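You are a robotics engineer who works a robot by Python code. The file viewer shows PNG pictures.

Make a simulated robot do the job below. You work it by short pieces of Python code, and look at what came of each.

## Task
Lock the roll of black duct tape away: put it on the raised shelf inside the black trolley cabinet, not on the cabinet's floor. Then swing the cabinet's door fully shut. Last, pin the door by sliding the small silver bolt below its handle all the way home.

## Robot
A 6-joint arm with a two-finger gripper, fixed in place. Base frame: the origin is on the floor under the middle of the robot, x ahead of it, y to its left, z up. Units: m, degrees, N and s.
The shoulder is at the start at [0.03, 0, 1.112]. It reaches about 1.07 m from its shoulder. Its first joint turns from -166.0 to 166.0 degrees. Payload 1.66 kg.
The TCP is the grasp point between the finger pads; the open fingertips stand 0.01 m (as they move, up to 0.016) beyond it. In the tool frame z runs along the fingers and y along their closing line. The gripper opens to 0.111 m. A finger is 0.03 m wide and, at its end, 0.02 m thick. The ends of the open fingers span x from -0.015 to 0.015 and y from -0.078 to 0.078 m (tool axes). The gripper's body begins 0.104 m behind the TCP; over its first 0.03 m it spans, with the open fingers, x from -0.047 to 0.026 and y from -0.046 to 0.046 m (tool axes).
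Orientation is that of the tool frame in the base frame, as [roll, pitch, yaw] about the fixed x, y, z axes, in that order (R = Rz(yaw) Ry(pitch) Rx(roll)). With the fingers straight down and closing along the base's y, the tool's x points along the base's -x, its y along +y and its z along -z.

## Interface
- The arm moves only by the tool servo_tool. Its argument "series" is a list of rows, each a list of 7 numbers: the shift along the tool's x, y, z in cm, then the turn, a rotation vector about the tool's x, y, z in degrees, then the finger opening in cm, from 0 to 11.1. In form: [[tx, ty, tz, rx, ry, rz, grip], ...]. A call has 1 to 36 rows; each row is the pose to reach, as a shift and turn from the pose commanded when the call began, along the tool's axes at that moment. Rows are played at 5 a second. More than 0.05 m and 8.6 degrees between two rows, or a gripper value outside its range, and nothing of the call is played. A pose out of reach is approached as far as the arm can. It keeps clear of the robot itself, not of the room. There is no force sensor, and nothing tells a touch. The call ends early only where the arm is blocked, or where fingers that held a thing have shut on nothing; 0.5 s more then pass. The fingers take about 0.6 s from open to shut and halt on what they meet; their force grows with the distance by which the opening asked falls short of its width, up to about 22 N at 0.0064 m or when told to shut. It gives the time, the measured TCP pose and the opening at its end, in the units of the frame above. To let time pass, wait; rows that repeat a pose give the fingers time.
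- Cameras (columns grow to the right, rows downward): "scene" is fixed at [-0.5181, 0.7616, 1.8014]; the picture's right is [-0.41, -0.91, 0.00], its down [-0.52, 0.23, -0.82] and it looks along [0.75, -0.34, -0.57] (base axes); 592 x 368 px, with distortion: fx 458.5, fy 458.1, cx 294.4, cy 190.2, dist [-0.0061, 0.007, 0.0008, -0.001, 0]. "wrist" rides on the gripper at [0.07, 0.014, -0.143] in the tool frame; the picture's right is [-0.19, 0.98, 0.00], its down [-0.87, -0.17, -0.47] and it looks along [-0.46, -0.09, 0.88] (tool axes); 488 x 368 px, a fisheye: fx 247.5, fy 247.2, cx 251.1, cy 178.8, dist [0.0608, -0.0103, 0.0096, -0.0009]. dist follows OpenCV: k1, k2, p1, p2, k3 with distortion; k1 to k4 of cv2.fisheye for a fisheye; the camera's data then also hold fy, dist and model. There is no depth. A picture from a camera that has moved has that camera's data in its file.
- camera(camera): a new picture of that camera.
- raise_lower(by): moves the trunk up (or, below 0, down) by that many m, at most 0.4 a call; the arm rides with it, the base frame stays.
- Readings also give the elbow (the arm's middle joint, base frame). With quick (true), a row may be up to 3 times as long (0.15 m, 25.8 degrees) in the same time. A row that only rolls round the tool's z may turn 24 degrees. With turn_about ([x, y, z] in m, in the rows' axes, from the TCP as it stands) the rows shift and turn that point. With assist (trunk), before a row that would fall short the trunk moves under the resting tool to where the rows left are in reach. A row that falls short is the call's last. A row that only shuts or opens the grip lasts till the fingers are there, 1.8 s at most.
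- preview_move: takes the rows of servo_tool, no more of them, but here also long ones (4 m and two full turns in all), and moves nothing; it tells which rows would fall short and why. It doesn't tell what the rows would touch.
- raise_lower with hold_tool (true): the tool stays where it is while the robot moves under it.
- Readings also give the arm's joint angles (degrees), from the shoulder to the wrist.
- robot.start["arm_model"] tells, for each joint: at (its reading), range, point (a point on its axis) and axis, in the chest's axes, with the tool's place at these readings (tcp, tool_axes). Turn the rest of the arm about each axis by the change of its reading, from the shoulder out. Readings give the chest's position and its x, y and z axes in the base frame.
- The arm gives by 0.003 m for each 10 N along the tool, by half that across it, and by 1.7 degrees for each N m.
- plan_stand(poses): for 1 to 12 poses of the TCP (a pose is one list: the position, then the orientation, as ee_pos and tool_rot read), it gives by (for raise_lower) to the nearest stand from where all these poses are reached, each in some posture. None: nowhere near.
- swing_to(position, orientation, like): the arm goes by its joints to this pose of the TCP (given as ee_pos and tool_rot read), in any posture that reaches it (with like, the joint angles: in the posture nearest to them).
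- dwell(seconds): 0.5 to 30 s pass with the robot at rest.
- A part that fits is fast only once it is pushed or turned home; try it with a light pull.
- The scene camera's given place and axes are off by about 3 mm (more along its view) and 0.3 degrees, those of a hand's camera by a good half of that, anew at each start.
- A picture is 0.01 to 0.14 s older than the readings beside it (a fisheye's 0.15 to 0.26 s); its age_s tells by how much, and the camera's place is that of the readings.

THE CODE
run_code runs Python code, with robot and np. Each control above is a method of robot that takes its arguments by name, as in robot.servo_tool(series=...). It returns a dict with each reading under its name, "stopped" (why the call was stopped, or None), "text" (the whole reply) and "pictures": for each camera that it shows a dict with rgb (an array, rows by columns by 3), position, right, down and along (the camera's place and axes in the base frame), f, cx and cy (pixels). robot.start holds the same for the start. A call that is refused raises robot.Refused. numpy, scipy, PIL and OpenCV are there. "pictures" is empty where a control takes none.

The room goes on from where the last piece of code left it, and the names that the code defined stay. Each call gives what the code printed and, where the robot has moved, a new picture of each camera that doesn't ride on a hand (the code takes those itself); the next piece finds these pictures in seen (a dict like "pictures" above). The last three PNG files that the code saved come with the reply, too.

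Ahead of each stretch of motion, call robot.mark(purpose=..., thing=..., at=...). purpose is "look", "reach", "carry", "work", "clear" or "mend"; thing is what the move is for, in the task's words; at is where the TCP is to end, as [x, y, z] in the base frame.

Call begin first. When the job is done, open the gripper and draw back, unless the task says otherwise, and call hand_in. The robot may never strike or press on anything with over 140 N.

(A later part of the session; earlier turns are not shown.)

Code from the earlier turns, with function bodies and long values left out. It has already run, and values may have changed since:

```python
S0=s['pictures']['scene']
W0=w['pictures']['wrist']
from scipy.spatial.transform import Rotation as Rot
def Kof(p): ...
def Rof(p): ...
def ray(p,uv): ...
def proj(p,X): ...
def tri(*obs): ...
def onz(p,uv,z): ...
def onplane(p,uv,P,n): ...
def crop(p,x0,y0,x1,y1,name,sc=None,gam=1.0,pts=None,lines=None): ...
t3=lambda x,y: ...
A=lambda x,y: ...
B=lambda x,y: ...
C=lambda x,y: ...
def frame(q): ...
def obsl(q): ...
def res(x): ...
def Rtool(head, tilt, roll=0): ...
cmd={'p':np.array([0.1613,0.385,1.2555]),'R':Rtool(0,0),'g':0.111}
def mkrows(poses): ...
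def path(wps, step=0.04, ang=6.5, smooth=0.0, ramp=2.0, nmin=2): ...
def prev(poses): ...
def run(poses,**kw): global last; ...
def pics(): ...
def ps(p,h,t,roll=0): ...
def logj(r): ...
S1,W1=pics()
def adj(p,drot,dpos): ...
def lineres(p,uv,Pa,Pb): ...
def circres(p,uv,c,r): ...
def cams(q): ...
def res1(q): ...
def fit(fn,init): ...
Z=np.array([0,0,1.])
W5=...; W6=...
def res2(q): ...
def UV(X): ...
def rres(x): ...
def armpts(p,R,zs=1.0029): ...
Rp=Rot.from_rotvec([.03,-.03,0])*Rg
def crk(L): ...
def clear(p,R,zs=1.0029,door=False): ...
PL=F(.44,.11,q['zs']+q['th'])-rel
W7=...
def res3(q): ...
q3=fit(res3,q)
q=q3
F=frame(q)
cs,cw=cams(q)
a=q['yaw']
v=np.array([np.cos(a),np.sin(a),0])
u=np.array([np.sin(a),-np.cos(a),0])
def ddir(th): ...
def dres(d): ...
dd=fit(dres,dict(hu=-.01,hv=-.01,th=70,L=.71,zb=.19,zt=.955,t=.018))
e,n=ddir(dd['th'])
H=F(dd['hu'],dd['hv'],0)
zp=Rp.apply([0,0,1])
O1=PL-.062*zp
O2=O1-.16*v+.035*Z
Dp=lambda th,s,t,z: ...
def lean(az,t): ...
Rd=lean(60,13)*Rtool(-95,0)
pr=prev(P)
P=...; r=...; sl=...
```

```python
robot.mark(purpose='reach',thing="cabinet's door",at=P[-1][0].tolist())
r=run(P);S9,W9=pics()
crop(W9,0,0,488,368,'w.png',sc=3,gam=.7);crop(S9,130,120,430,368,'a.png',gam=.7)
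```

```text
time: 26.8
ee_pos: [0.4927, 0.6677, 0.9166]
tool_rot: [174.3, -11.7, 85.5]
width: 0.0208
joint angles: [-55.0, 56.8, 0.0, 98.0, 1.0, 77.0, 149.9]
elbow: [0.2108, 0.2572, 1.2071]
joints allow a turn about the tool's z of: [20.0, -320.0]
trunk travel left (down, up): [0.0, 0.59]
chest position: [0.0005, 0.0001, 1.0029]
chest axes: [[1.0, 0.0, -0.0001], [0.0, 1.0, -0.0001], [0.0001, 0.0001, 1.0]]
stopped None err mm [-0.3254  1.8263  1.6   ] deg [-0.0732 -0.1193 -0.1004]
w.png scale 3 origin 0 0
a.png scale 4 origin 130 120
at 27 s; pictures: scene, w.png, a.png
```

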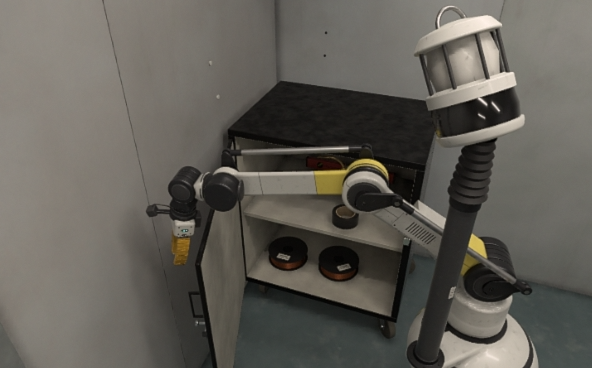

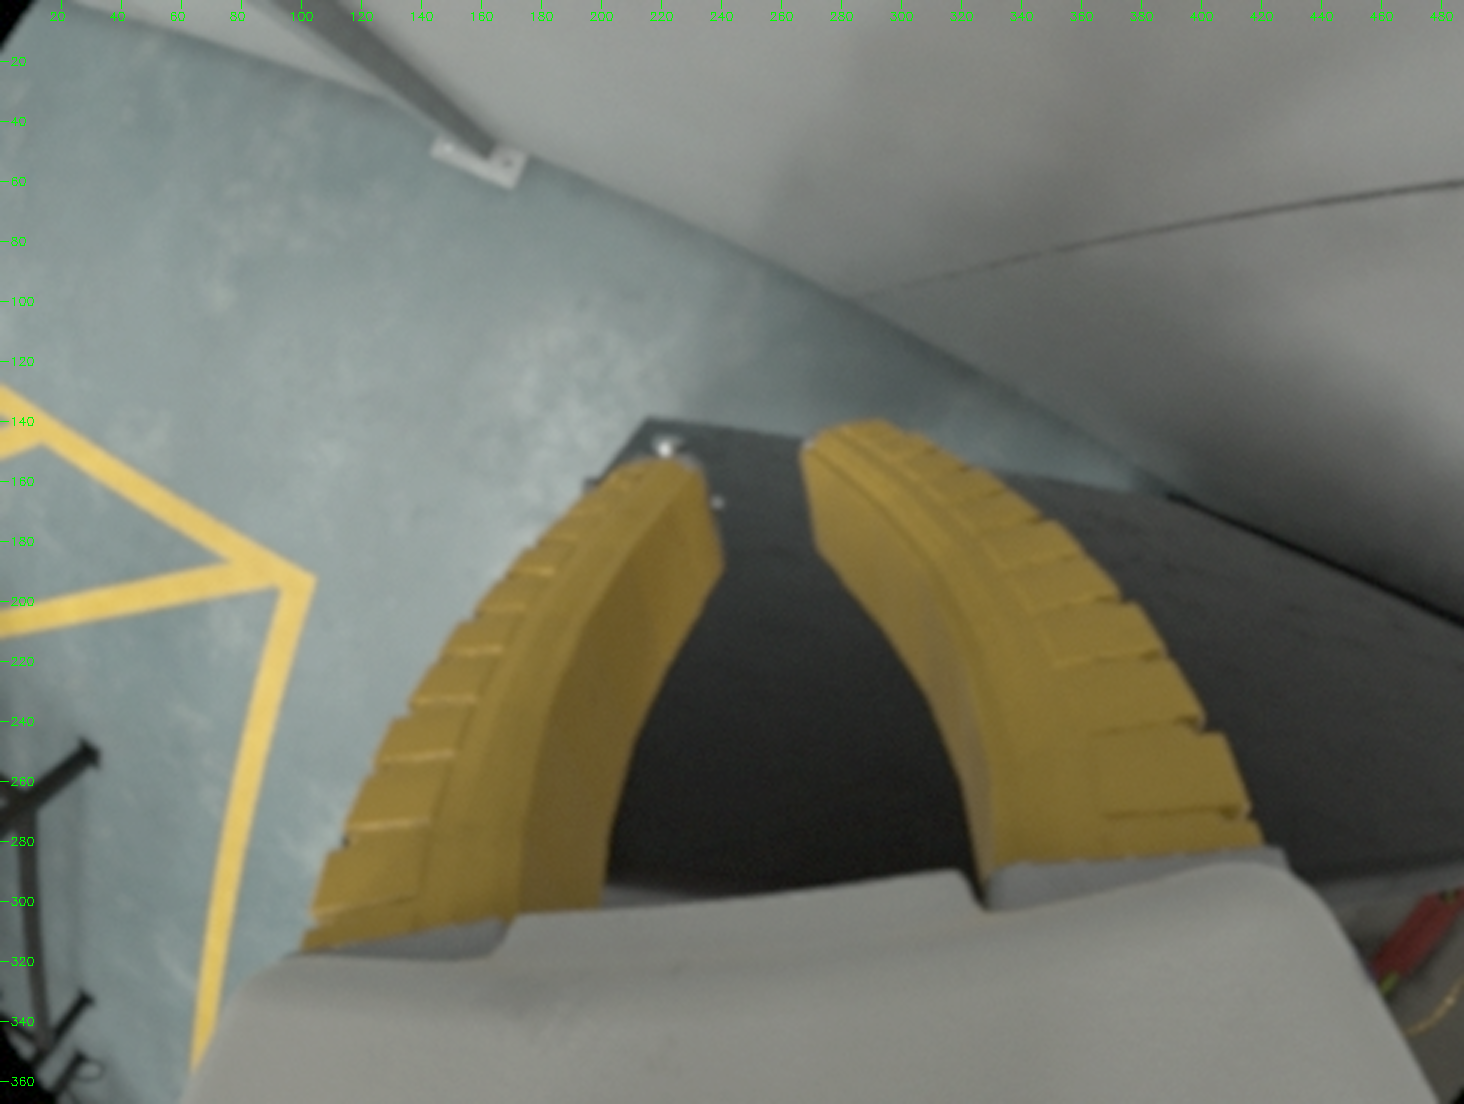

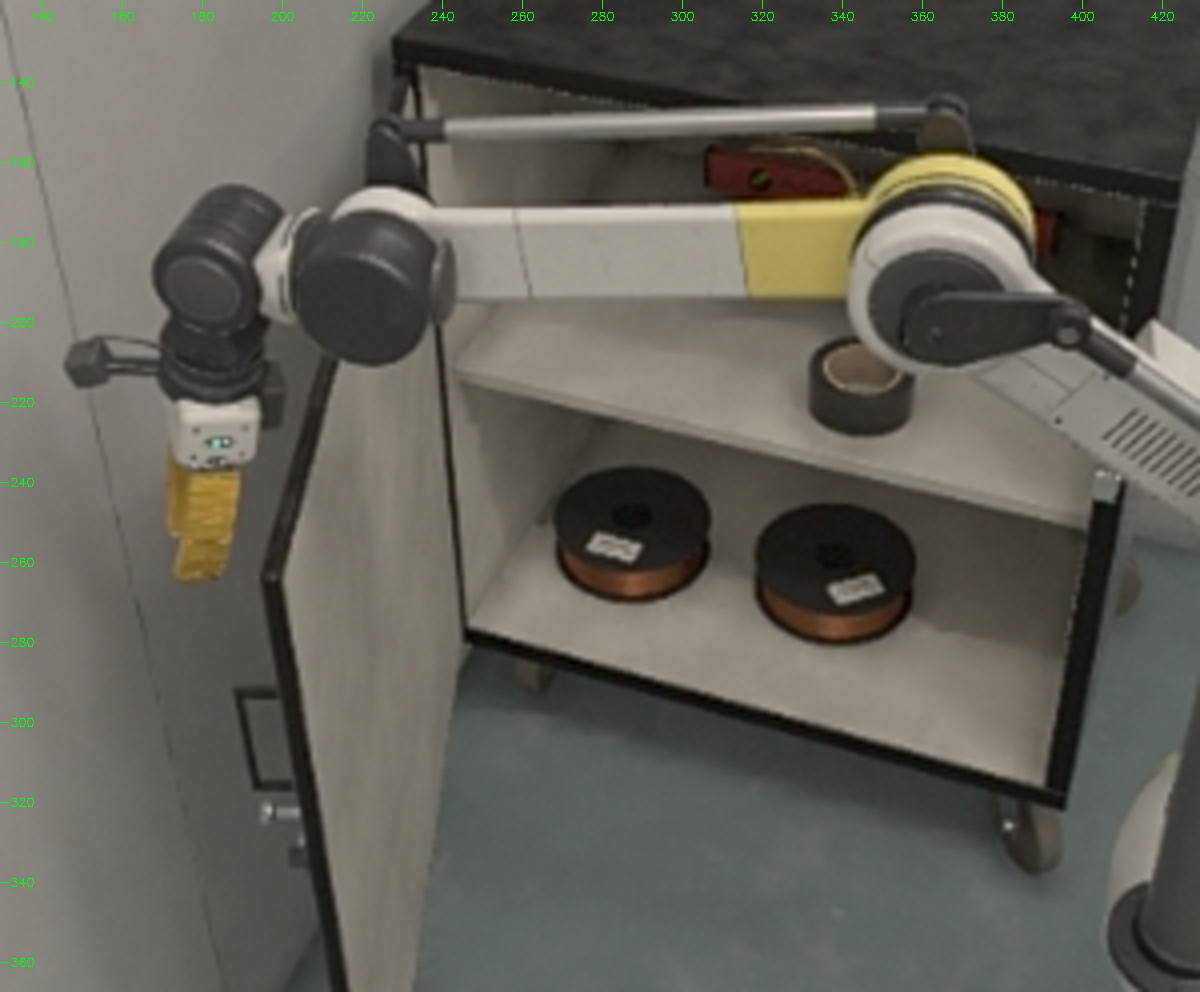

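```python
crop(W9,180,125,280,195,'a.png',gam=.6)
def DC(X,th=70): e,n=ddir(th);return np.array([(X-H)@e,(X-H)@n,X[2]])
X,er=tri((cs(S0),(196.3,322.9)),(cw(W9),t3(665,446)));print('knob',DC(X),er)
print('door outer bottom corner',DC(onz(cw(W9),t3(647,417),dd['zb'])),DC(onz(cw(W9),t3(1168,497),dd['zb'])))
X,er=tri((cs(S0),(202,332)),(cw(W9),t3(585,480)));print('lug',DC(X),er)
print('top outer edge',[DC(onz(cw(W9),t3(*uv),dd['zt'])) for uv in [(610,886),(1300,880),(1450,862)]])
```

```text
a.png scale 14 origin 180 125
knob [0.6433 0.0531 0.6677] [0.0003, 0.0003]
door outer bottom corner [0.6877 0.0114 0.1885] [-0.0212  0.0145  0.1885]
lug [0.6837 0.0289 0.6751] [0.001, 0.001]
top outer edge [array([0.6337, 0.0067, 0.9543]), array([0.4555, 0.0083, 0.9543]), array([0.3786, 0.0064, 0.9543])]
at 27 s; pictures: a.png
```

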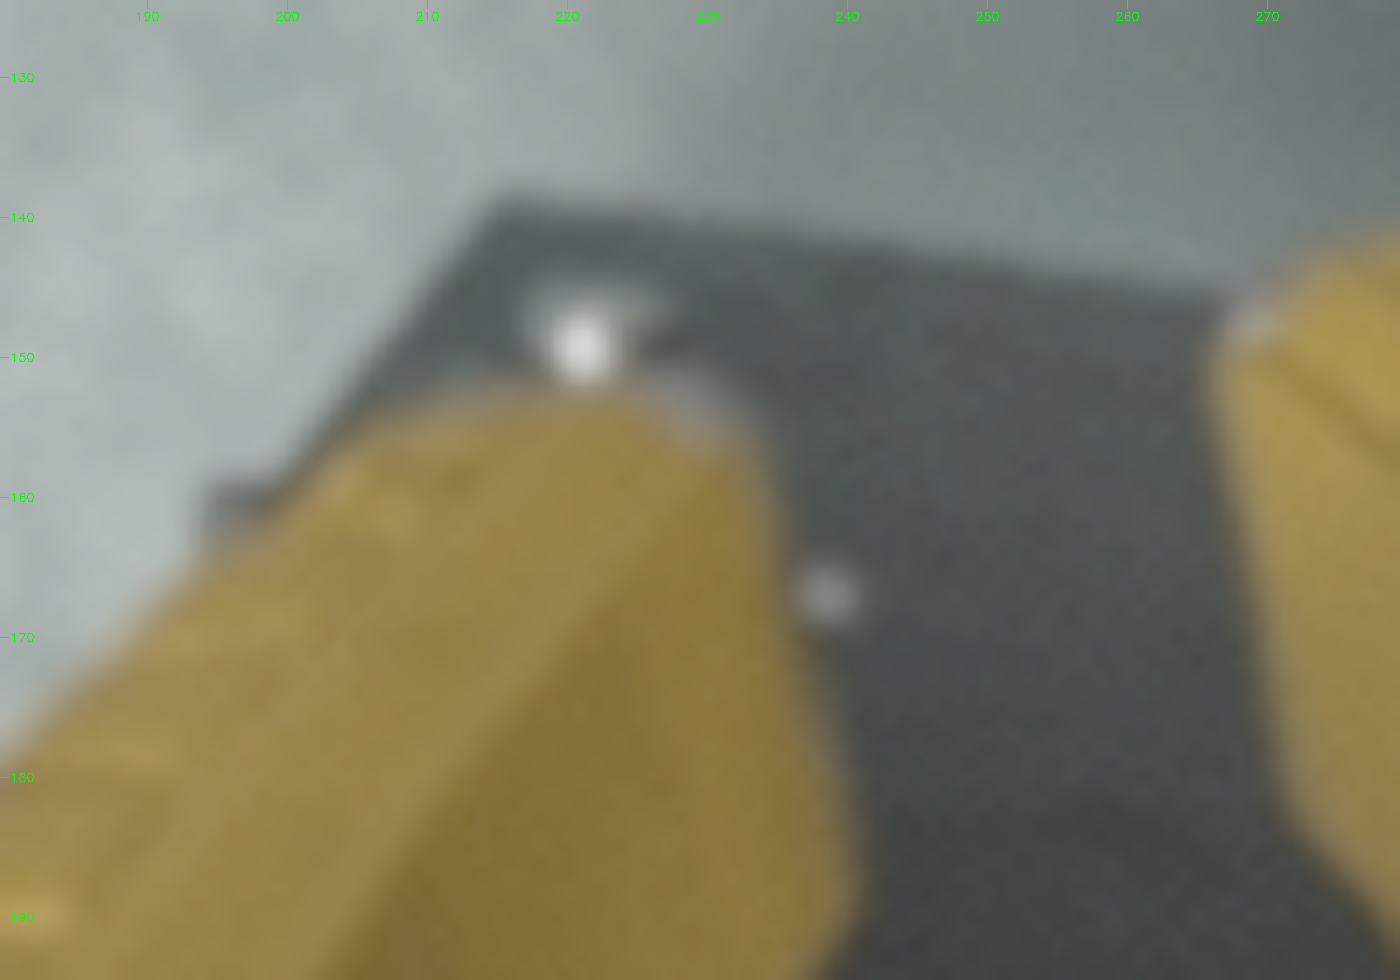

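```python
Re=Rtool(-45,20)
wps=[]
for th in np.linspace(66,0,23):
    f_=(66-th)/66
    wps.append((Dp(th,.605-.015*f_,.04,.915),sl(Rd,Re,min(1,(70-th)/62)),.02))
P=path(wps,step=.028,smooth=.02,ramp=5)
for p,R,g in P[::3]+P[-1:]: print(UV(p),clear(p,R,door=True))
pr=prev(P)
if 'every row' in pr['text']:
    robot.mark(purpose='work',thing="cabinet's door",at=F(.587,-.038,.915).tolist())
    r=run(P);S10,W10=pics()
    crop(W10,0,0,488,368,'w.png',sc=3,gam=.6);crop(S10,210,100,450,350,'a.png',gam=.6)
```

```text
[ 0.1348 -0.619   0.915 ] ({'rod': 0.524, 'fore': 0.485, 'wrist': 0.553}, array([-55.,  56.,  99.,   1.,  77.]))
[ 0.1728 -0.6031  0.915 ] ({'rod': 0.535, 'fore': 0.495, 'wrist': 0.54}, array([-54.,  49., 105.,   1.,  78.]))
[ 0.246  -0.5717  0.915 ] ({'rod': 0.517, 'fore': 0.487, 'wrist': 0.518}, array([-53.,  38., 113.,  -0.,  80.]))
[ 0.3177 -0.5312  0.915 ] ({'rod': 0.494, 'fore': 0.462, 'wrist': 0.49}, array([-51.,  29., 119.,  -2.,  83.]))
[ 0.3832 -0.4813  0.915 ] ({'rod': 0.466, 'fore': 0.433, 'wrist': 0.454}, array([-47.,  21., 123.,  -4.,  85.]))
[ 0.4413 -0.423   0.915 ] ({'rod': 0.434, 'fore': 0.399, 'wrist': 0.412}, array([-42.,  15., 126.,  -7.,  86.]))
[ 0.4909 -0.3572  0.915 ] ({'rod': 0.4, 'fore': 0.362, 'wrist': 0.363}, array([-35.,  10., 128., -10.,  86.]))
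[ 0.531  -0.2853  0.915 ] ({'rod': 0.365, 'fore': 0.324, 'wrist': 0.31}, array([-26.,   8., 129., -13.,  85.]))
[ 0.5607 -0.2085  0.915 ] ({'rod': 0.329, 'fore': 0.282, 'wrist': 0.254}, array([-17.,   8., 130., -15.,  82.]))
[ 0.5796 -0.1284  0.915 ] ({'rod': 0.291, 'fore': 0.235, 'wrist': 0.197}, array([ -8.,  12., 130., -16.,  78.]))
[ 0.5861 -0.0711  0.915 ] ({'rod': 0.265, 'fore': 0.199, 'wrist': 0.157}, array([ -2.,  16., 128., -15.,  77.]))
[ 0.5869 -0.0602  0.915 ] ({'rod': 0.26, 'fore': 0.192, 'wrist': 0.15}, array([ -1.,  17., 128., -15.,  76.]))
33 rows: every row is in reach
time: 33.7
ee_pos: [0.5686, -0.0502, 0.9158]
tool_rot: [-179.9, 19.8, 134.9]
width: 0.0208
joint angles: [-1.3, 16.3, 0.0, 127.5, -14.7, 76.4, 48.1]
elbow: [0.1359, 0.0006, 1.3616]
joints allow a turn about the tool's z of: [120.0, -220.0]
trunk travel left (down, up): [0.0, 0.59]
chest position: [0.0005, -0.0001, 1.0029]
chest axes: [[1.0, 0.0, -0.0001], [0.0, 1.0, 0.0001], [0.0001, -0.0001, 1.0]]
stopped None err mm [-1.7319  1.0175  0.8   ] deg [ 0.0751  0.2078 -0.134 ]
w.png scale 3 origin 0 0
a.png scale 4 origin 210 100
at 34 s; pictures: scene, w.png, a.png
```

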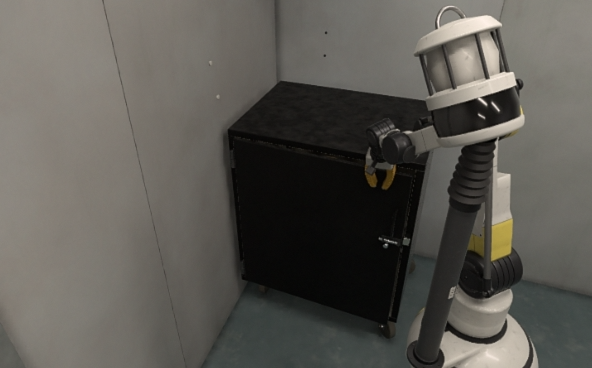

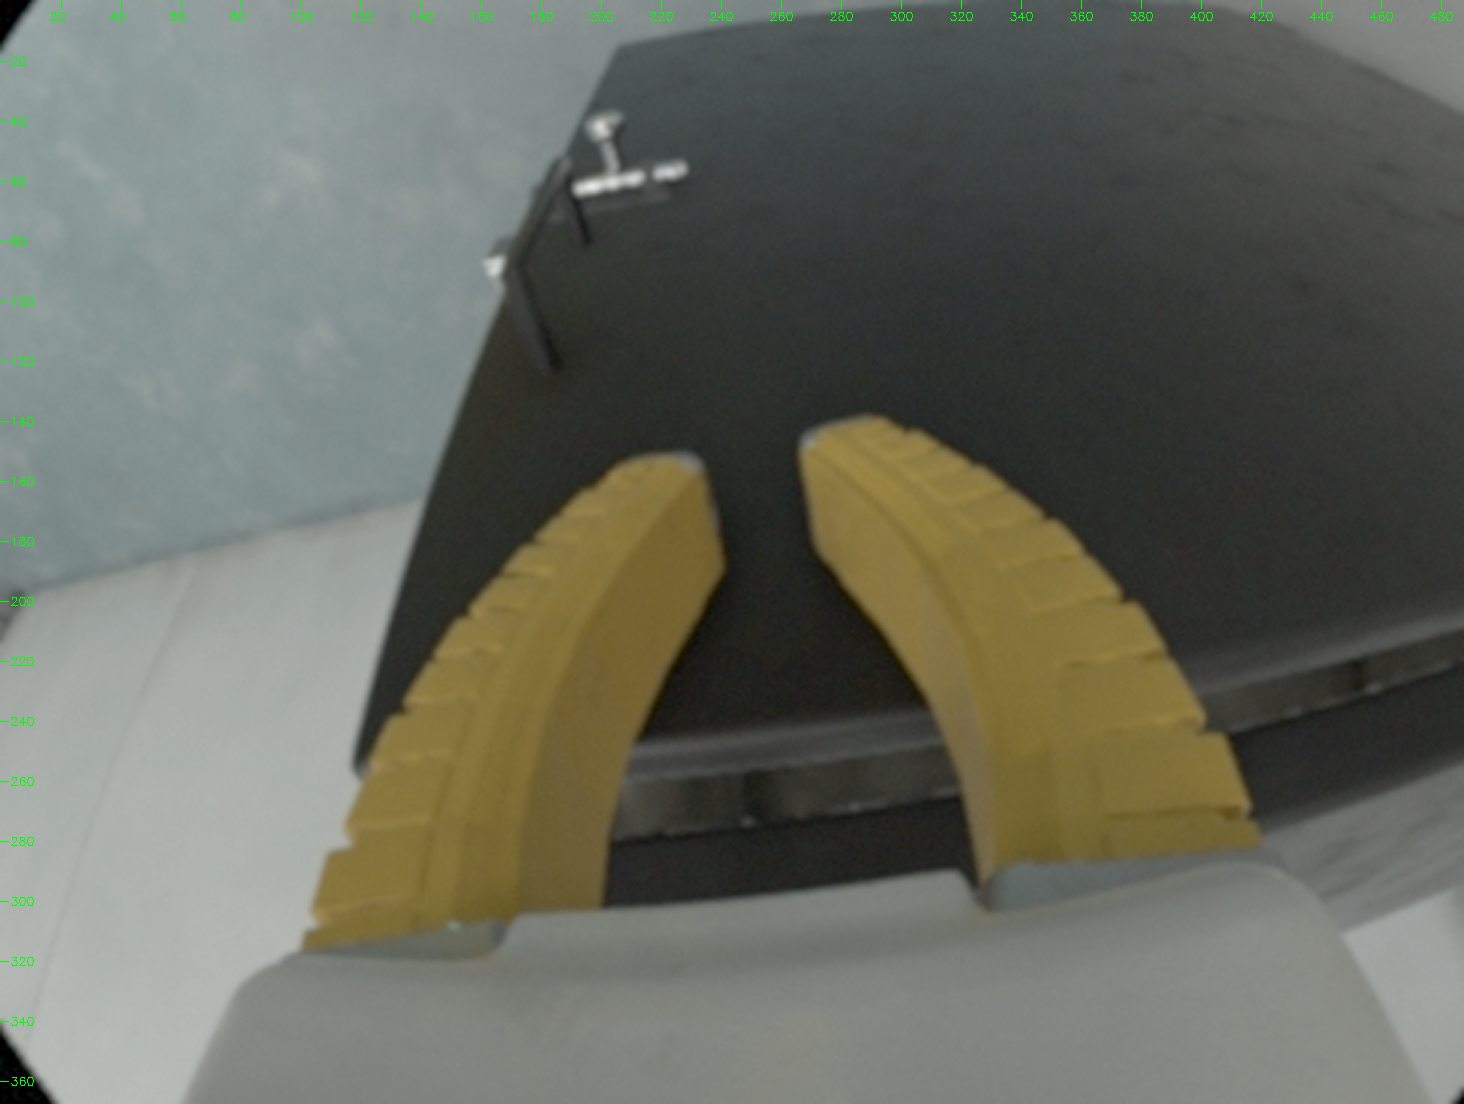

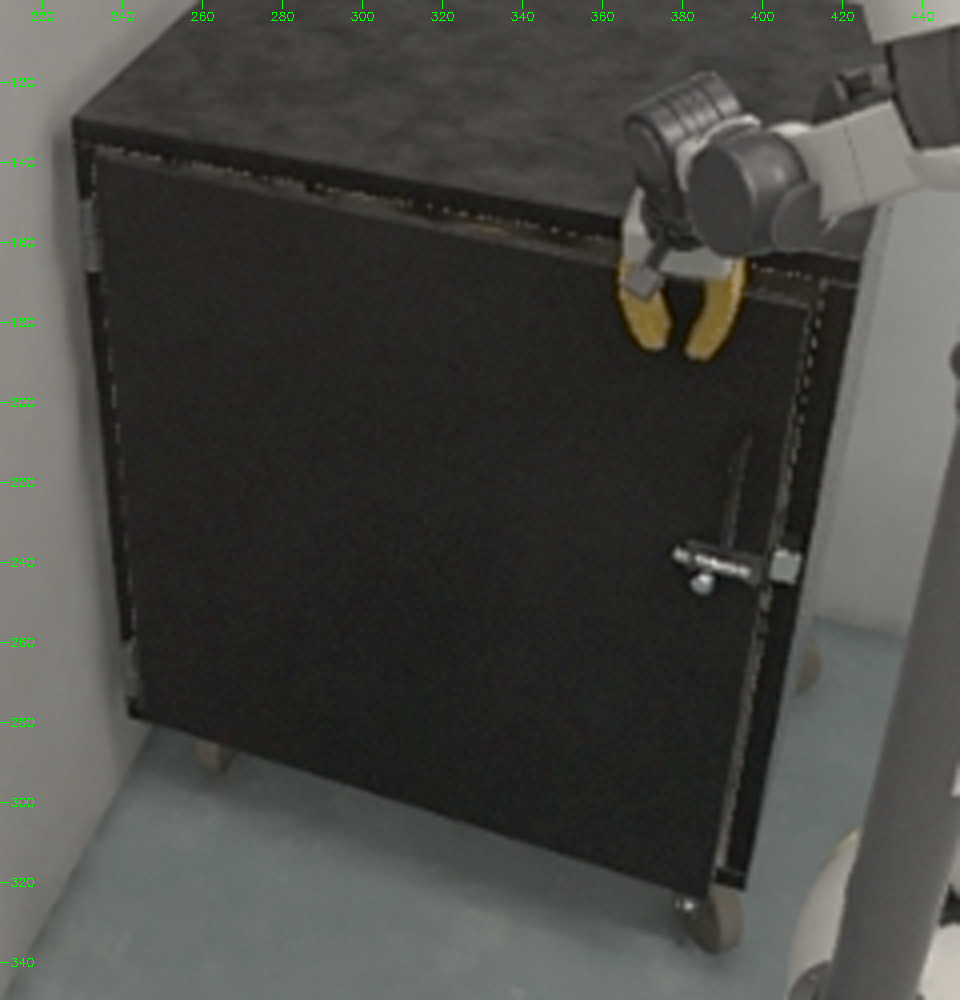

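```python
w=cw(W10);s=cs(S10)
print('tcp',UV(last['ee_pos']))
print('outer top edge',[UV(onz(w,t3(*uv),dd['zt'])) for uv in [(354,766),(640,738),(930,708),(1200,668),(1455,598)]])
print('inner top edge',[UV(onz(w,t3(*uv),dd['zt'])) for uv in [(630,782),(940,746),(1205,700),(1455,629)]])
print('slab low',[UV(onz(w,t3(*uv),q['zi'])) for uv in [(615,840),(955,796),(1230,733),(1455,664)]])
print('slab top',[UV(onz(w,t3(*uv),q['zt'])) for uv in [(1262,835),(1455,764)]])
X,er=tri((s,(384.5,245)),(w,t3(604,125)));print('knob',UV(X),er)
print('bolt',[UV(onz(w,t3(*uv),.668)) for uv in [(604,125),(614,182),(688,168),(575,189),(495,245)]])
print('keeper',UV(onz(w,t3(485,259),.685)),UV(onz(w,t3(495,243),.655)))
for uv in [(29.5,133),(21.5,146),(24,121),(14,132)]: print(uv,UV(onplane(cw(W5),uv,F(q['W']+.002,0,0),u)))
crop(S10,365,195,425,265,'a.png',gam=.6);crop(W10,140,20,250,135,'b.png',gam=.6)
```

```text
tcp [ 0.5874 -0.0621  0.9158]
outer top edge [array([ 0.6938, -0.0376,  0.9543]), array([ 0.6188, -0.0378,  0.9543]), array([ 0.5564, -0.0316,  0.9543]), array([ 0.4903, -0.0238,  0.9543]), array([ 0.407 , -0.0242,  0.9543])]
inner top edge [array([ 0.6283, -0.016 ,  0.9543]), array([ 0.5537, -0.0112,  0.9543]), array([ 0.4825, -0.0049,  0.9543]), array([ 0.3929, -0.0045,  0.9543])]
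slab low [array([0.6443, 0.0184, 0.956 ]), array([0.549 , 0.0196, 0.956 ]), array([0.4667, 0.0187, 0.956 ]), array([0.3774, 0.0185, 0.956 ])]
slab top [array([0.4686, 0.0201, 0.9867]), array([0.4002, 0.0164, 0.9867])]
knob [ 0.6371 -0.0842  0.667 ] [0.0012, 0.0012]
bolt [array([ 0.6381, -0.084 ,  0.668 ]), array([ 0.6415, -0.0545,  0.668 ]), array([ 0.6045, -0.0529,  0.668 ]), array([ 0.6613, -0.056 ,  0.668 ]), array([ 0.7117, -0.0382,  0.668 ])]
keeper [ 0.713  -0.0389  0.685 ] [ 0.7162 -0.0343  0.655 ]
(29.5, 133) [0.7    0.0009 0.6482]
(21.5, 146) [0.7    0.0014 0.6753]
(24, 121) [ 0.7    -0.0233  0.6482]
(14, 132) [ 0.7    -0.027   0.6757]
a.png scale 15 origin 365 195
b.png scale 9 origin 140 20
at 34 s; pictures: a.png, b.png
```

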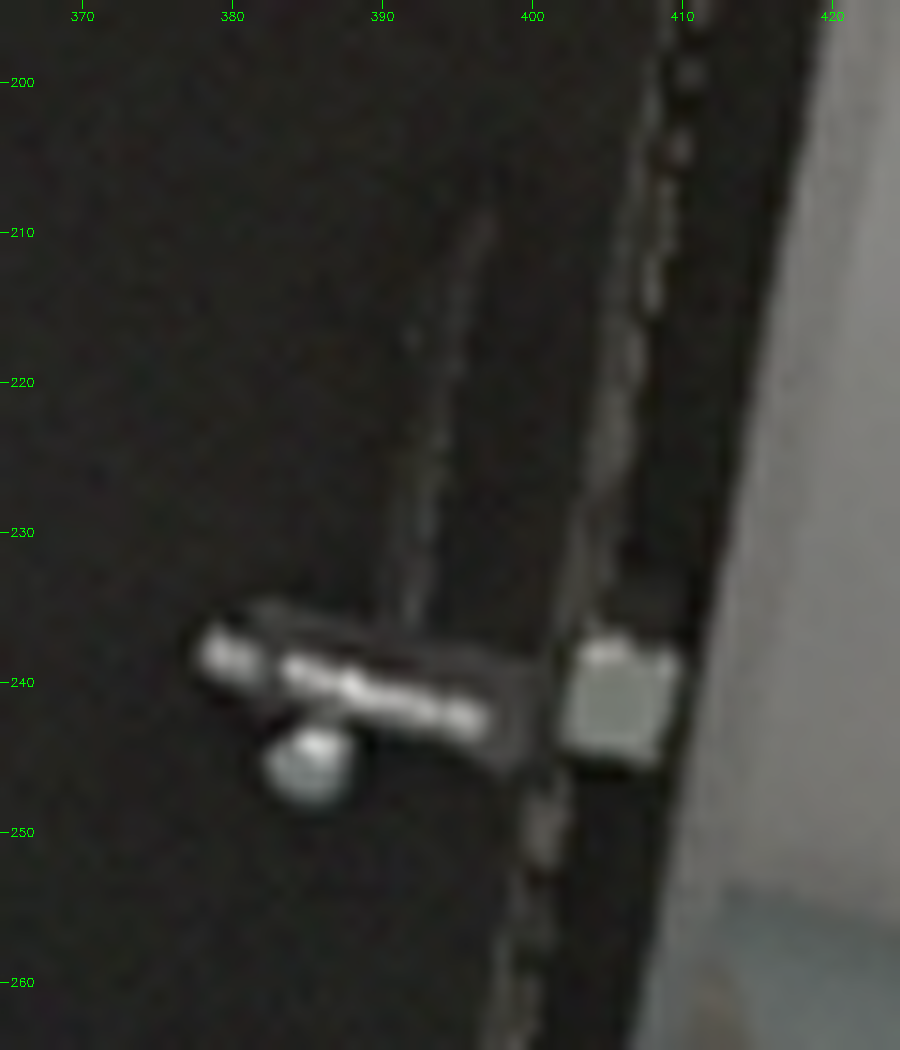

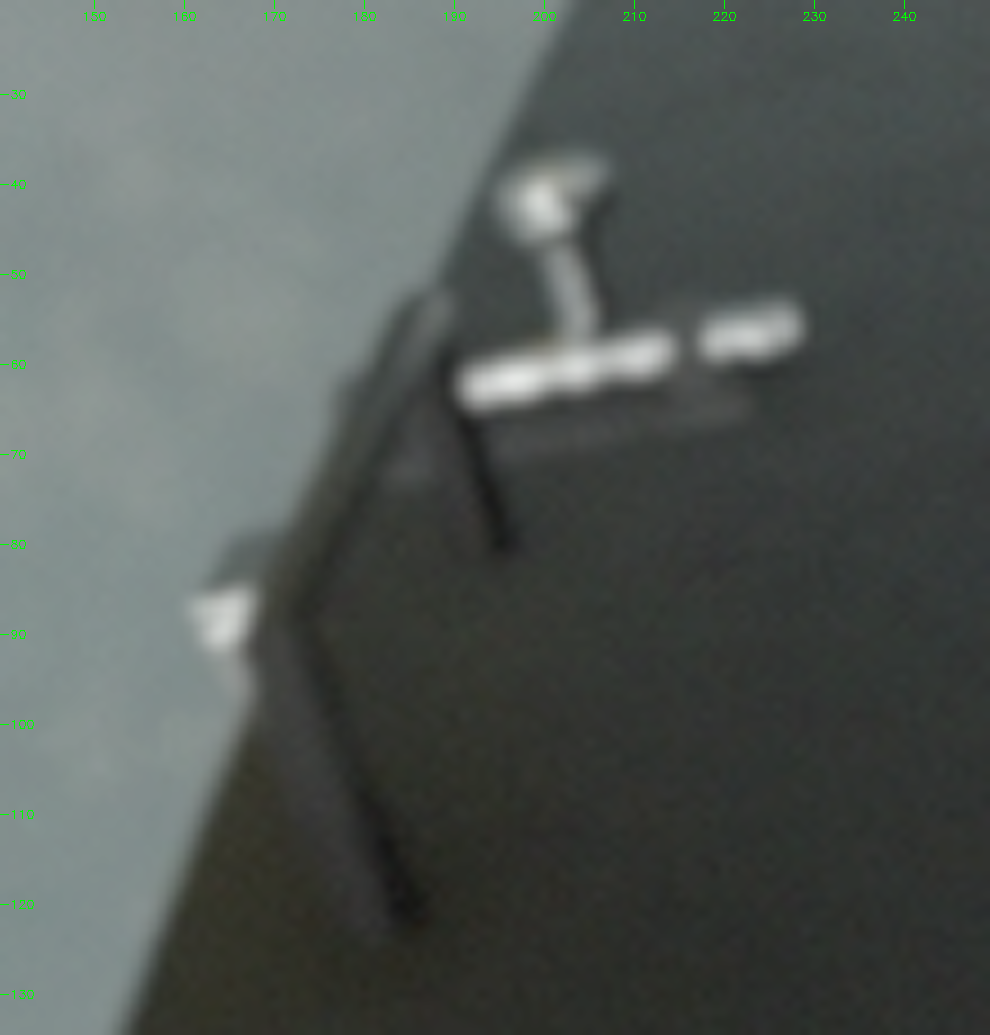

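```python
P=path([(F(.587,-.021,.915),Re,.02)],step=.008,ramp=3)
r=run(P);print(UV(r['ee_pos']));S11,W11=pics()
crop(W11,0,0,488,368,'w.png',sc=3,gam=.6);crop(S11,345,150,445,270,'a.png',gam=.6);crop(W11,130,20,250,135,'b.png',gam=.6)
```

```text
time: 35.4
ee_pos: [0.5897, -0.0711, 0.9149]
tool_rot: [-179.9, 19.3, 135.0]
width: 0.0208
joint angles: [1.5, 19.5, 0.0, 126.4, -13.5, 76.3, 45.2]
elbow: [0.155, -0.0008, 1.3551]
joints allow a turn about the tool's z of: [120.0, -210.0]
trunk travel left (down, up): [0.0, 0.59]
chest position: [-0.0017, 0.0011, 1.0027]
chest axes: [[1.0, 0.0001, 0.0017], [-0.0001, 1.0, -0.0014], [-0.0017, 0.0014, 1.0]]
stopped None err mm [-8.3754  7.7453 -0.1   ] deg [ 0.4284  0.5616 -0.0336]
[ 0.5874 -0.0324  0.9149]
w.png scale 3 origin 0 0
a.png scale 9 origin 345 150
b.png scale 9 origin 130 20
at 35 s; pictures: scene, w.png, a.png, b.png
```

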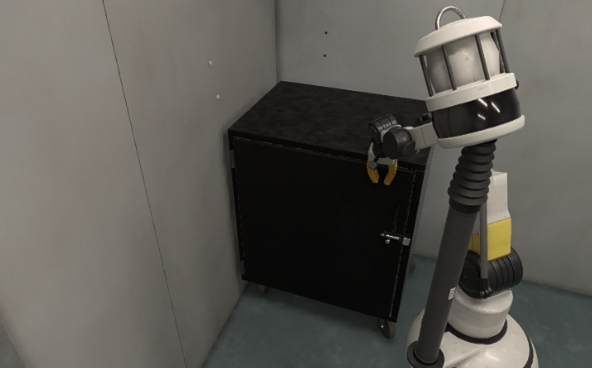

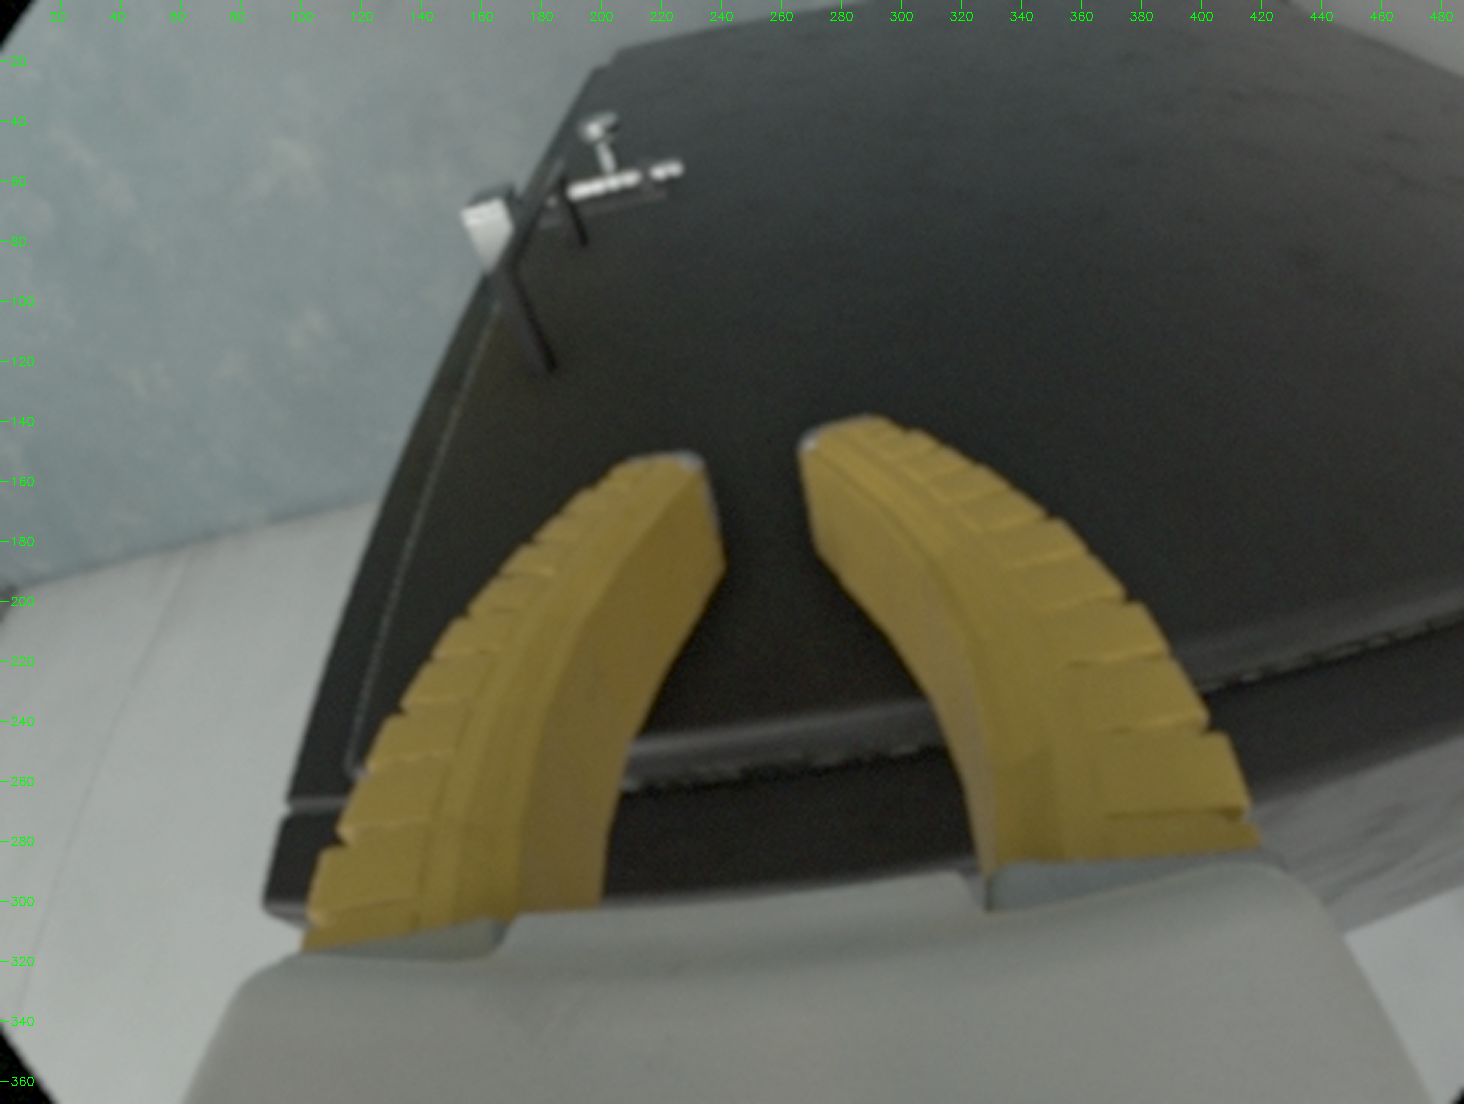

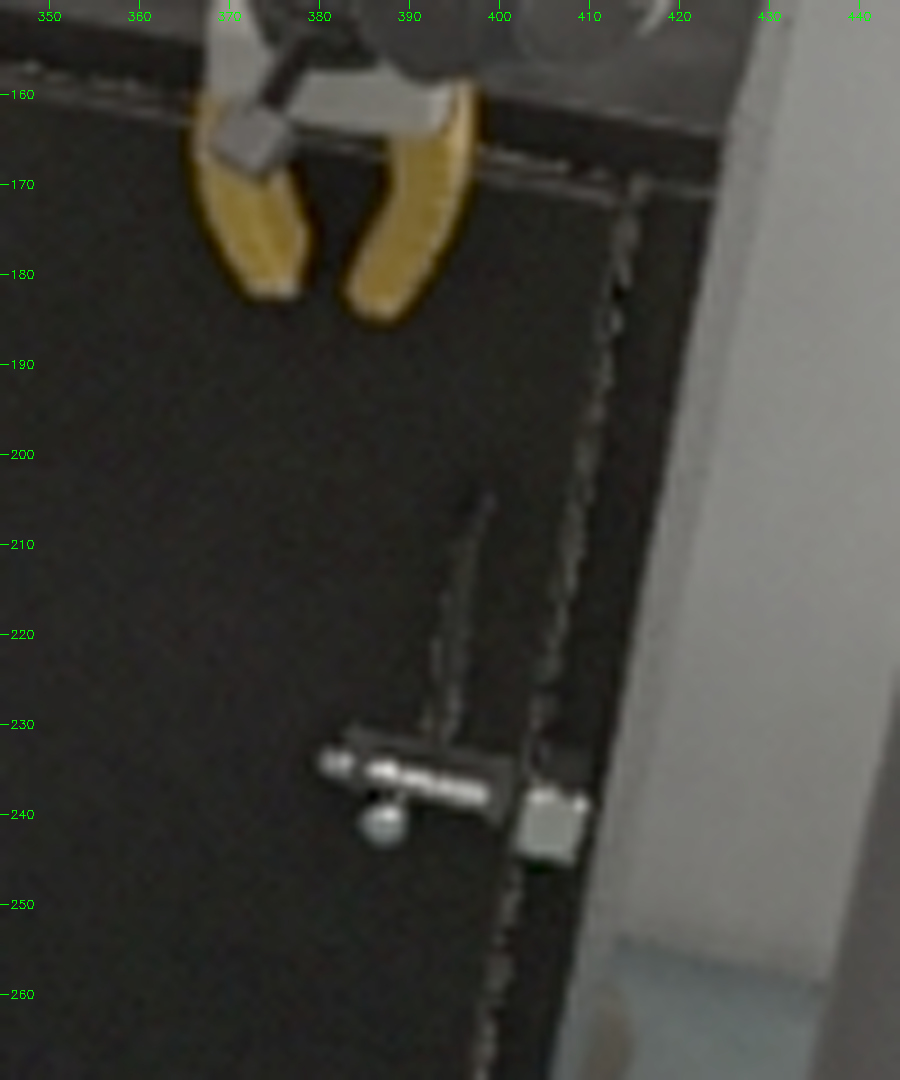

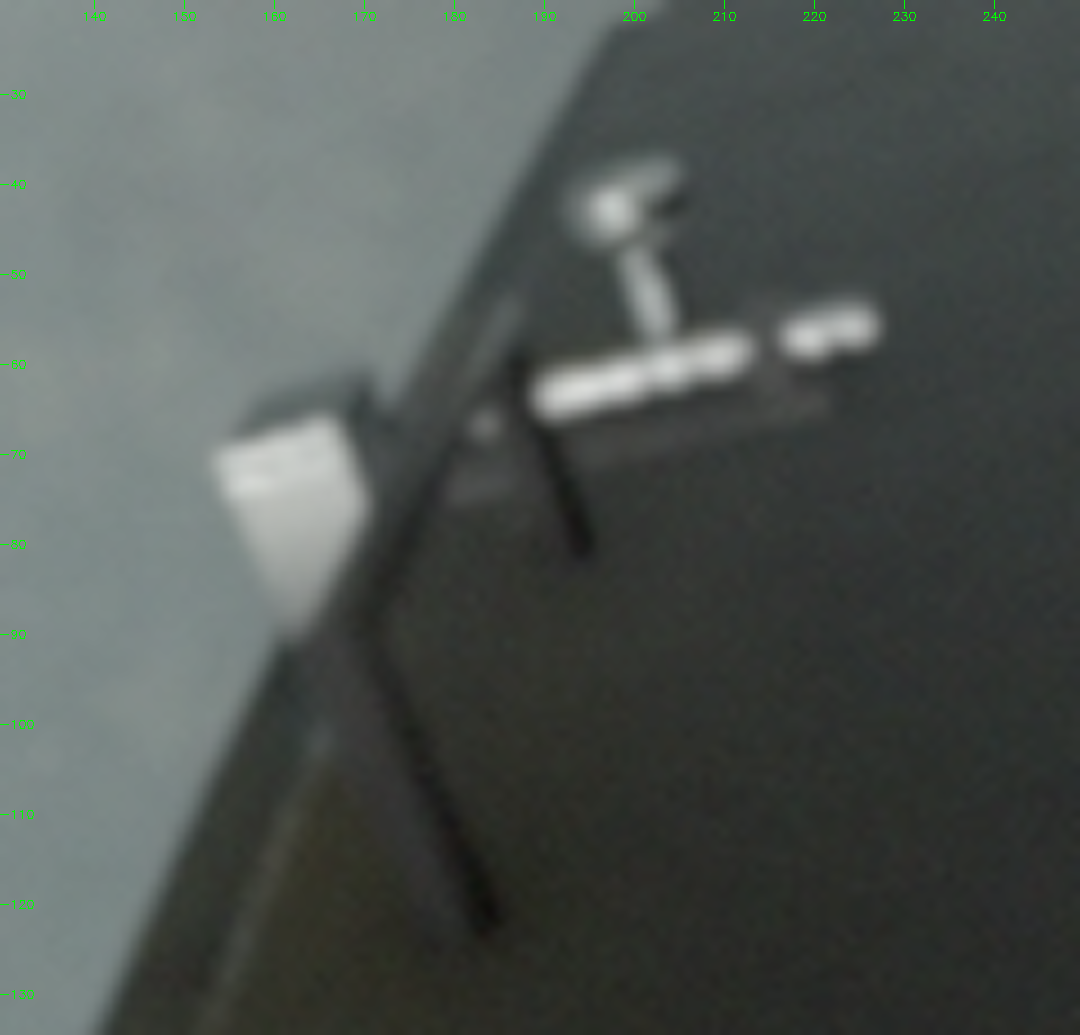

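```python
w=cw(W11);s=cs(S11)
print('inner top edge',[UV(onz(w,t3(*uv),.96)) for uv in [(630,781),(940,741),(1205,687),(1455,604)]])
print('slab low',[UV(onz(w,t3(*uv),.963)) for uv in [(630,793),(940,752),(1205,697),(1455,614)]])
for nm,a_,b_ in [('knob',(387.2,241),(199.3,42)),('rod end',(380.3,234),(227,55.7)),('keeper TR',(409.6,238.5),(153.2,69.8)),('keeper TL',(403.3,237.5),(166,65.5)),('keeper BL',(402.3,244),(170,61)),('handle top',(395.5,211),(168.5,87)),('handle bot',(393,235),(186,52)),('guide front',(399.5,239),(179,66))]:
    X,er=tri((s,a_),(w,b_));print(nm,UV(X),er)
print('handle feet',[UV(onplane(w,uv,F(0,-.014,0),v)) for uv in [(181.5,123),(185,122),(193,81),(195.5,81)]])
print('bolt',[UV(onz(w,uv,.667)) for uv in [(202.5,60.5),(189.5,63.7),(214.5,58),(199.3,42)]],[UV(onz(w,uv,.678)) for uv in [(179,75),(186,73),(222,64.5)]])
print('scene guide',[UV(onplane(s,uv,F(0,-.024,0),v)) for uv in [(398.7,238),(384.6,234.5),(389,236)]])
Rm=Rot.from_euler('xyz',last['tool_rot'],degrees=True);pm=np.array(last['ee_pos'])
def tf(uv,x=.015): return Rm.inv().apply(onplane(w,t3(*uv),pm+Rm.apply([x,0,0]),Rm.apply([1,0,0]))-pm)
for uv in [(800,445),(815,428),(875,415),(925,435),(1000,485),(1060,520),(1120,595),(1205,720),(1250,805),(703,465),(690,452),(625,458),(560,512),(470,600),(375,735)]: print(uv,tf(uv))
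print(tf((724,567),-.015),tf((815,547),-.015))
crop(S11,215,115,445,345,'a.png',gam=.5)
```

```text
inner top edge [array([ 0.6258, -0.0006,  0.96  ]), array([0.5574, 0.0015, 0.96  ]), array([0.4946, 0.0024, 0.96  ]), array([ 0.421, -0.005,  0.96 ])]
slab low [array([ 0.6256, -0.0007,  0.963 ]), array([0.558 , 0.0005, 0.963 ]), array([0.4963, 0.0012, 0.963 ]), array([ 0.4239, -0.0058,  0.963 ])]
knob [ 0.6422 -0.0587  0.6674] [0.0014, 0.0014]
rod end [ 0.6092 -0.0285  0.6679] [0.0009, 0.0009]
keeper TR [ 0.7176 -0.042   0.6878] [0.0013, 0.0013]
keeper TL [ 0.6957 -0.0433  0.6879] [0.0, 0.0]
keeper BL [ 0.6974 -0.039   0.6536] [0.0016, 0.0016]
handle top [ 0.6556 -0.061   0.8142] [0.0012, 0.0012]
handle bot [ 0.6584 -0.0576  0.7004] [0.0001, 0.0001]
guide front [ 0.6831 -0.0311  0.6673] [0.001, 0.001]
handle feet [array([ 0.6616, -0.014 ,  0.8078]), array([ 0.6576, -0.014 ,  0.8074]), array([ 0.6625, -0.014 ,  0.7001]), array([ 0.6584, -0.014 ,  0.7024])]
bolt [array([ 0.6472, -0.0294,  0.667 ]), array([ 0.6675, -0.0296,  0.667 ]), array([ 0.6289, -0.0288,  0.667 ]), array([ 0.6436, -0.0581,  0.667 ])] [array([ 0.6856, -0.0203,  0.678 ]), array([ 0.6744, -0.0205,  0.678 ]), array([ 0.6193, -0.02  ,  0.678 ])]
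scene guide [array([ 0.6782, -0.024 ,  0.6648]), array([ 0.6242, -0.024 ,  0.6662]), array([ 0.6414, -0.024 ,  0.6638])]
(800, 445) [ 0.015   0.0108 -0.0053]
(815, 428) [0.015  0.0146 0.0031]
(875, 415) [0.015  0.0278 0.0047]
(925, 435) [ 0.015   0.0354 -0.0114]
(1000, 485) [ 0.015   0.0424 -0.0383]
(1060, 520) [ 0.015   0.0474 -0.0529]
(1120, 595) [ 0.015   0.0477 -0.0738]
(1205, 720) [ 0.015   0.0473 -0.0973]
(1250, 805) [ 0.015   0.0462 -0.1088]
(703, 465) [ 0.015  -0.0092 -0.0067]
(690, 452) [ 0.015  -0.0127  0.0022]
(625, 458) [ 0.015  -0.0279  0.0063]
(560, 512) [ 0.015  -0.0376 -0.0173]
(470, 600) [ 0.015  -0.0468 -0.0469]
(375, 735) [ 0.015  -0.05   -0.0796]
[-0.015  -0.0116  0.0034] [-0.015   0.0101  0.0056]
a.png scale 4 origin 215 115
at 35 s; pictures: a.png
```

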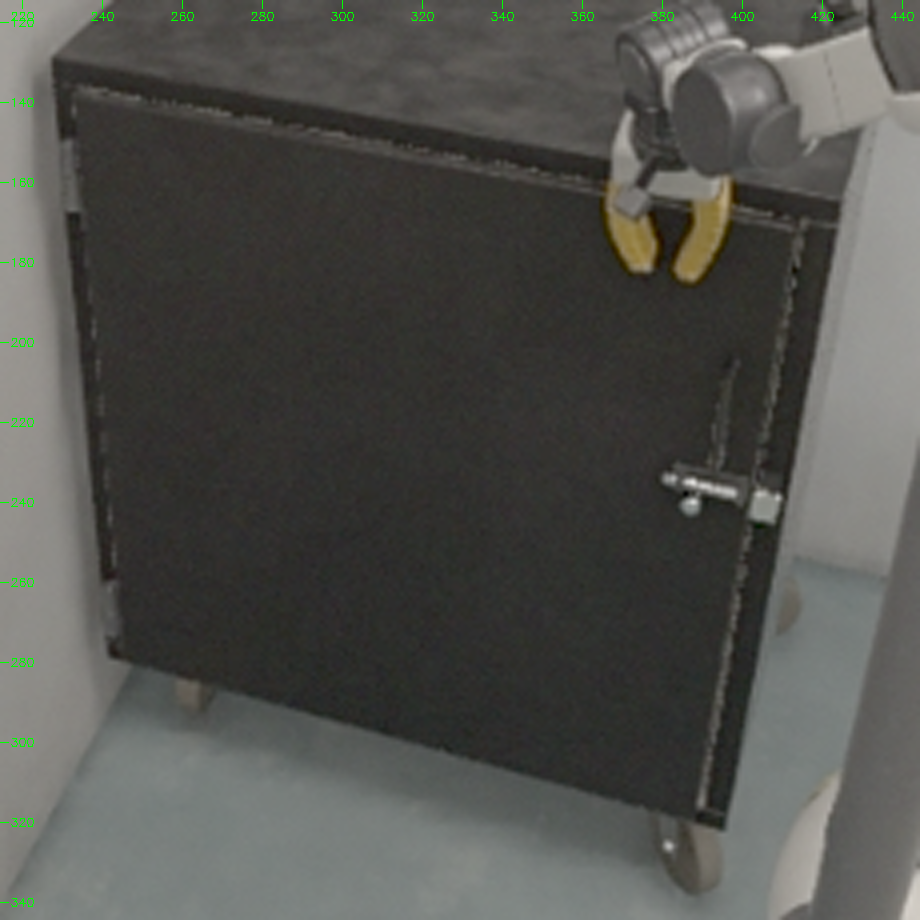

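```python
prof=[(.007,.021),(-.012,.030),(-.025,.036),(-.04,.042),(-.07,.048),(-.104,.047)]
zz=np.linspace(.007,-.104,38);yy=np.interp(-zz,[-a for a,b in prof],[b for a,b in prof])
GP=[(x,y*k,z) for z,y in zip(zz,yy) for x in(-.015,-.007,0,.007,.015) for k in(-1,-.7,-.35,0,.35,.7,1)]
GP+=[(x,y,z) for x in np.linspace(-.047,.03,5) for y in np.linspace(-.05,.05,5) for z in(-.104,-.13,-.16,-.2)]+[(x,y,z) for x in(.06,.095) for y in(-.005,.035) for z in(-.13,-.17)]
GP=np.array(GP);MC=np.stack([u,v,Z]);O=F(0,0,0)
boxes={'door':([-.03,-.018,.18],[.73,.5,.99]),'hbar':([.652,-.062,.694],[.664,-.052,.815]),'hleg':([.652,-.062,.694],[.664,0,.705]),'rod':([.605,-.037,.655],[.69,0,.68]),'keep':([.696,-.043,.65],[.72,0,.688])}
def gclear(p,R):
    X=(R.apply(GP)+p-O)@MC.T;o={}
    for k,(a,b) in boxes.items():
        d=np.maximum(np.array(a)-X,X-np.array(b));o[k]=round(float((np.linalg.norm(np.maximum(d,0),axis=1)+np.minimum(d.max(1),0)).min()),4)
    return o
def j6(p,R):
    ap=armpts(p,R);tz=R.apply([0,0,1]);ax=np.cross(ap['er'],tz);ax/=np.linalg.norm(ax);ty=R.apply([0,1,0])
    return np.degrees(np.arctan2(np.cross(ax,ty)@tz,ax@ty))
print(j6(cmd['p'],cmd['R']))
KN=np.array([.643,-.058,.667]);outl=[]
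for h in(-85,-90,-95,-100,-105,-110):
  for t in(45,55,65,72):
    for ro in(-120,-90,-60,-30,0,30,60,90):
        R=Rtool(h,t,ro);tz=R.apply([0,0,1]);m=1;ok=True;js=[]
        for du in(-.02,0,.03):
            p=F(KN[0]+du,KN[1],KN[2])-.009*tz;c=gclear(p,R);cc,j=clear(p,R,door=True);m=min(m,*c.values());js.append(np.r_[j,j6(p,R)])
            ok&=j[1]<82 and j[2]<165 and j[4]<113 and abs(js[-1][5])<168 and min(cc.values())>.02
        if ok: outl.append((m,h,t,ro,(MC@tz).round(2),js[-1].round(0),c,min(cc.values())))
for o in sorted(outl,key=lambda o:-o[0])[:40]: print(*o)
```

```text
44.70600679632867
-0.0012 -105 55 -30 [ 0.71  0.41 -0.57] [-10.  67. 164. -52. 110.  75.] {'door': 0.0178, 'hbar': -0.001, 'hleg': -0.001, 'rod': -0.0012, 'keep': 0.0187} 0.086
-0.0019 -105 55 0 [ 0.71  0.41 -0.57] [-10.  67. 164. -52. 110. 105.] {'door': 0.0182, 'hbar': -0.0019, 'hleg': -0.0019, 'rod': 0.0004, 'keep': 0.0205} 0.086
-0.0034 -105 55 -60 [ 0.71  0.41 -0.57] [-10.  67. 164. -52. 110.  45.] {'door': 0.0235, 'hbar': -0.0034, 'hleg': -0.0034, 'rod': 0.0045, 'keep': 0.0144} 0.086
-0.0038 -105 45 -30 [ 0.61  0.35 -0.71] [ -7.  62. 163. -43. 105.  76.] {'door': 0.0162, 'hbar': -0.0038, 'hleg': -0.0038, 'rod': -0.0015, 'keep': 0.016} 0.072
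-0.0038 -105 55 30 [ 0.71  0.41 -0.57] [-10.  67. 164. -52. 110. 135.] {'door': 0.0188, 'hbar': -0.0007, 'hleg': -0.0038, 'rod': -0.0001, 'keep': 0.0178} 0.086
-0.004 -105 45 -60 [ 0.61  0.35 -0.71] [ -7.  62. 163. -43. 105.  46.] {'door': 0.0241, 'hbar': -0.004, 'hleg': -0.0026, 'rod': 0.0051, 'keep': 0.0107} 0.072
-0.0043 -105 45 -90 [ 0.61  0.35 -0.71] [ -7.  62. 163. -43. 105.  16.] {'door': 0.0203, 'hbar': -0.0043, 'hleg': -0.0032, 'rod': 0.0035, 'keep': 0.0141} 0.072
-0.0043 -110 45 -60 [ 0.64  0.3  -0.71] [ -6.  63. 161. -42. 108.  49.] {'door': 0.0197, 'hbar': -0.0043, 'hleg': -0.0026, 'rod': 0.0034, 'keep': 0.0105} 0.058
-0.0045 -105 45 0 [ 0.61  0.35 -0.71] [ -7.  62. 163. -43. 105. 106.] {'door': 0.0154, 'hbar': -0.002, 'hleg': -0.0045, 'rod': -0.001, 'keep': 0.0183} 0.072
-0.0046 -105 55 -90 [ 0.71  0.41 -0.57] [-10.  67. 164. -52. 110.  15.] {'door': 0.0218, 'hbar': -0.0043, 'hleg': -0.0046, 'rod': 0.0046, 'keep': 0.0171} 0.086
-0.0046 -105 55 90 [ 0.71  0.41 -0.57] [ -10.   67.  164.  -52.  110. -165.] {'door': 0.0041, 'hbar': -0.0043, 'hleg': -0.0046, 'rod': 0.0046, 'keep': 0.0171} 0.086
-0.0048 -105 45 -120 [ 0.61  0.35 -0.71] [ -7.  62. 163. -43. 105. -14.] {'door': 0.0157, 'hbar': -0.0048, 'hleg': -0.0047, 'rod': -0.0024, 'keep': 0.0114} 0.072
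-0.0048 -110 45 -30 [ 0.64  0.3  -0.71] [ -6.  63. 161. -42. 108.  79.] {'door': 0.0082, 'hbar': -0.0048, 'hleg': -0.0048, 'rod': -0.0025, 'keep': 0.0169} 0.058
-0.0048 -110 45 0 [ 0.64  0.3  -0.71] [ -6.  63. 161. -42. 108. 109.] {'door': 0.0121, 'hbar': -0.0007, 'hleg': -0.0048, 'rod': -0.001, 'keep': 0.0183} 0.058
-0.0049 -105 45 30 [ 0.61  0.35 -0.71] [ -7.  62. 163. -43. 105. 136.] {'door': 0.0163, 'hbar': -0.0032, 'hleg': -0.0049, 'rod': -0.0008, 'keep': 0.0149} 0.072
-0.0049 -110 45 30 [ 0.64  0.3  -0.71] [ -6.  63. 161. -42. 108. 139.] {'door': 0.0124, 'hbar': -0.0043, 'hleg': -0.0049, 'rod': -0.0028, 'keep': 0.0137} 0.058
-0.005 -110 45 -90 [ 0.64  0.3  -0.71] [ -6.  63. 161. -42. 108.  19.] {'door': 0.016, 'hbar': -0.005, 'hleg': -0.0043, 'rod': 0.0036, 'keep': 0.0141} 0.058
-0.0053 -105 55 -120 [ 0.71  0.41 -0.57] [-10.  67. 164. -52. 110. -15.] {'door': 0.0174, 'hbar': -0.0042, 'hleg': -0.0053, 'rod': -0.0016, 'keep': 0.0149} 0.086
-0.0053 -105 55 60 [ 0.71  0.41 -0.57] [-10.  67. 164. -52. 110. 165.] {'door': 0.0148, 'hbar': -0.0042, 'hleg': -0.0053, 'rod': -0.0016, 'keep': 0.0149} 0.086
-0.0055 -110 45 -120 [ 0.64  0.3  -0.71] [ -6.  63. 161. -42. 108. -11.] {'door': 0.008, 'hbar': -0.0039, 'hleg': -0.0055, 'rod': -0.0029, 'keep': 0.0123} 0.058
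-0.006 -105 45 90 [ 0.61  0.35 -0.71] [  -7.   62.  163.  -43.  105. -164.] {'door': -0.006, 'hbar': -0.0043, 'hleg': -0.0032, 'rod': 0.0035, 'keep': 0.0141} 0.072
-0.0155 -110 45 90 [ 0.64  0.3  -0.71] [  -6.   63.  161.  -42.  108. -161.] {'door': -0.0155, 'hbar': -0.005, 'hleg': -0.0043, 'rod': 0.0036, 'keep': 0.0141} 0.058
at 35 s; pictures: none, as the robot has not moved
```

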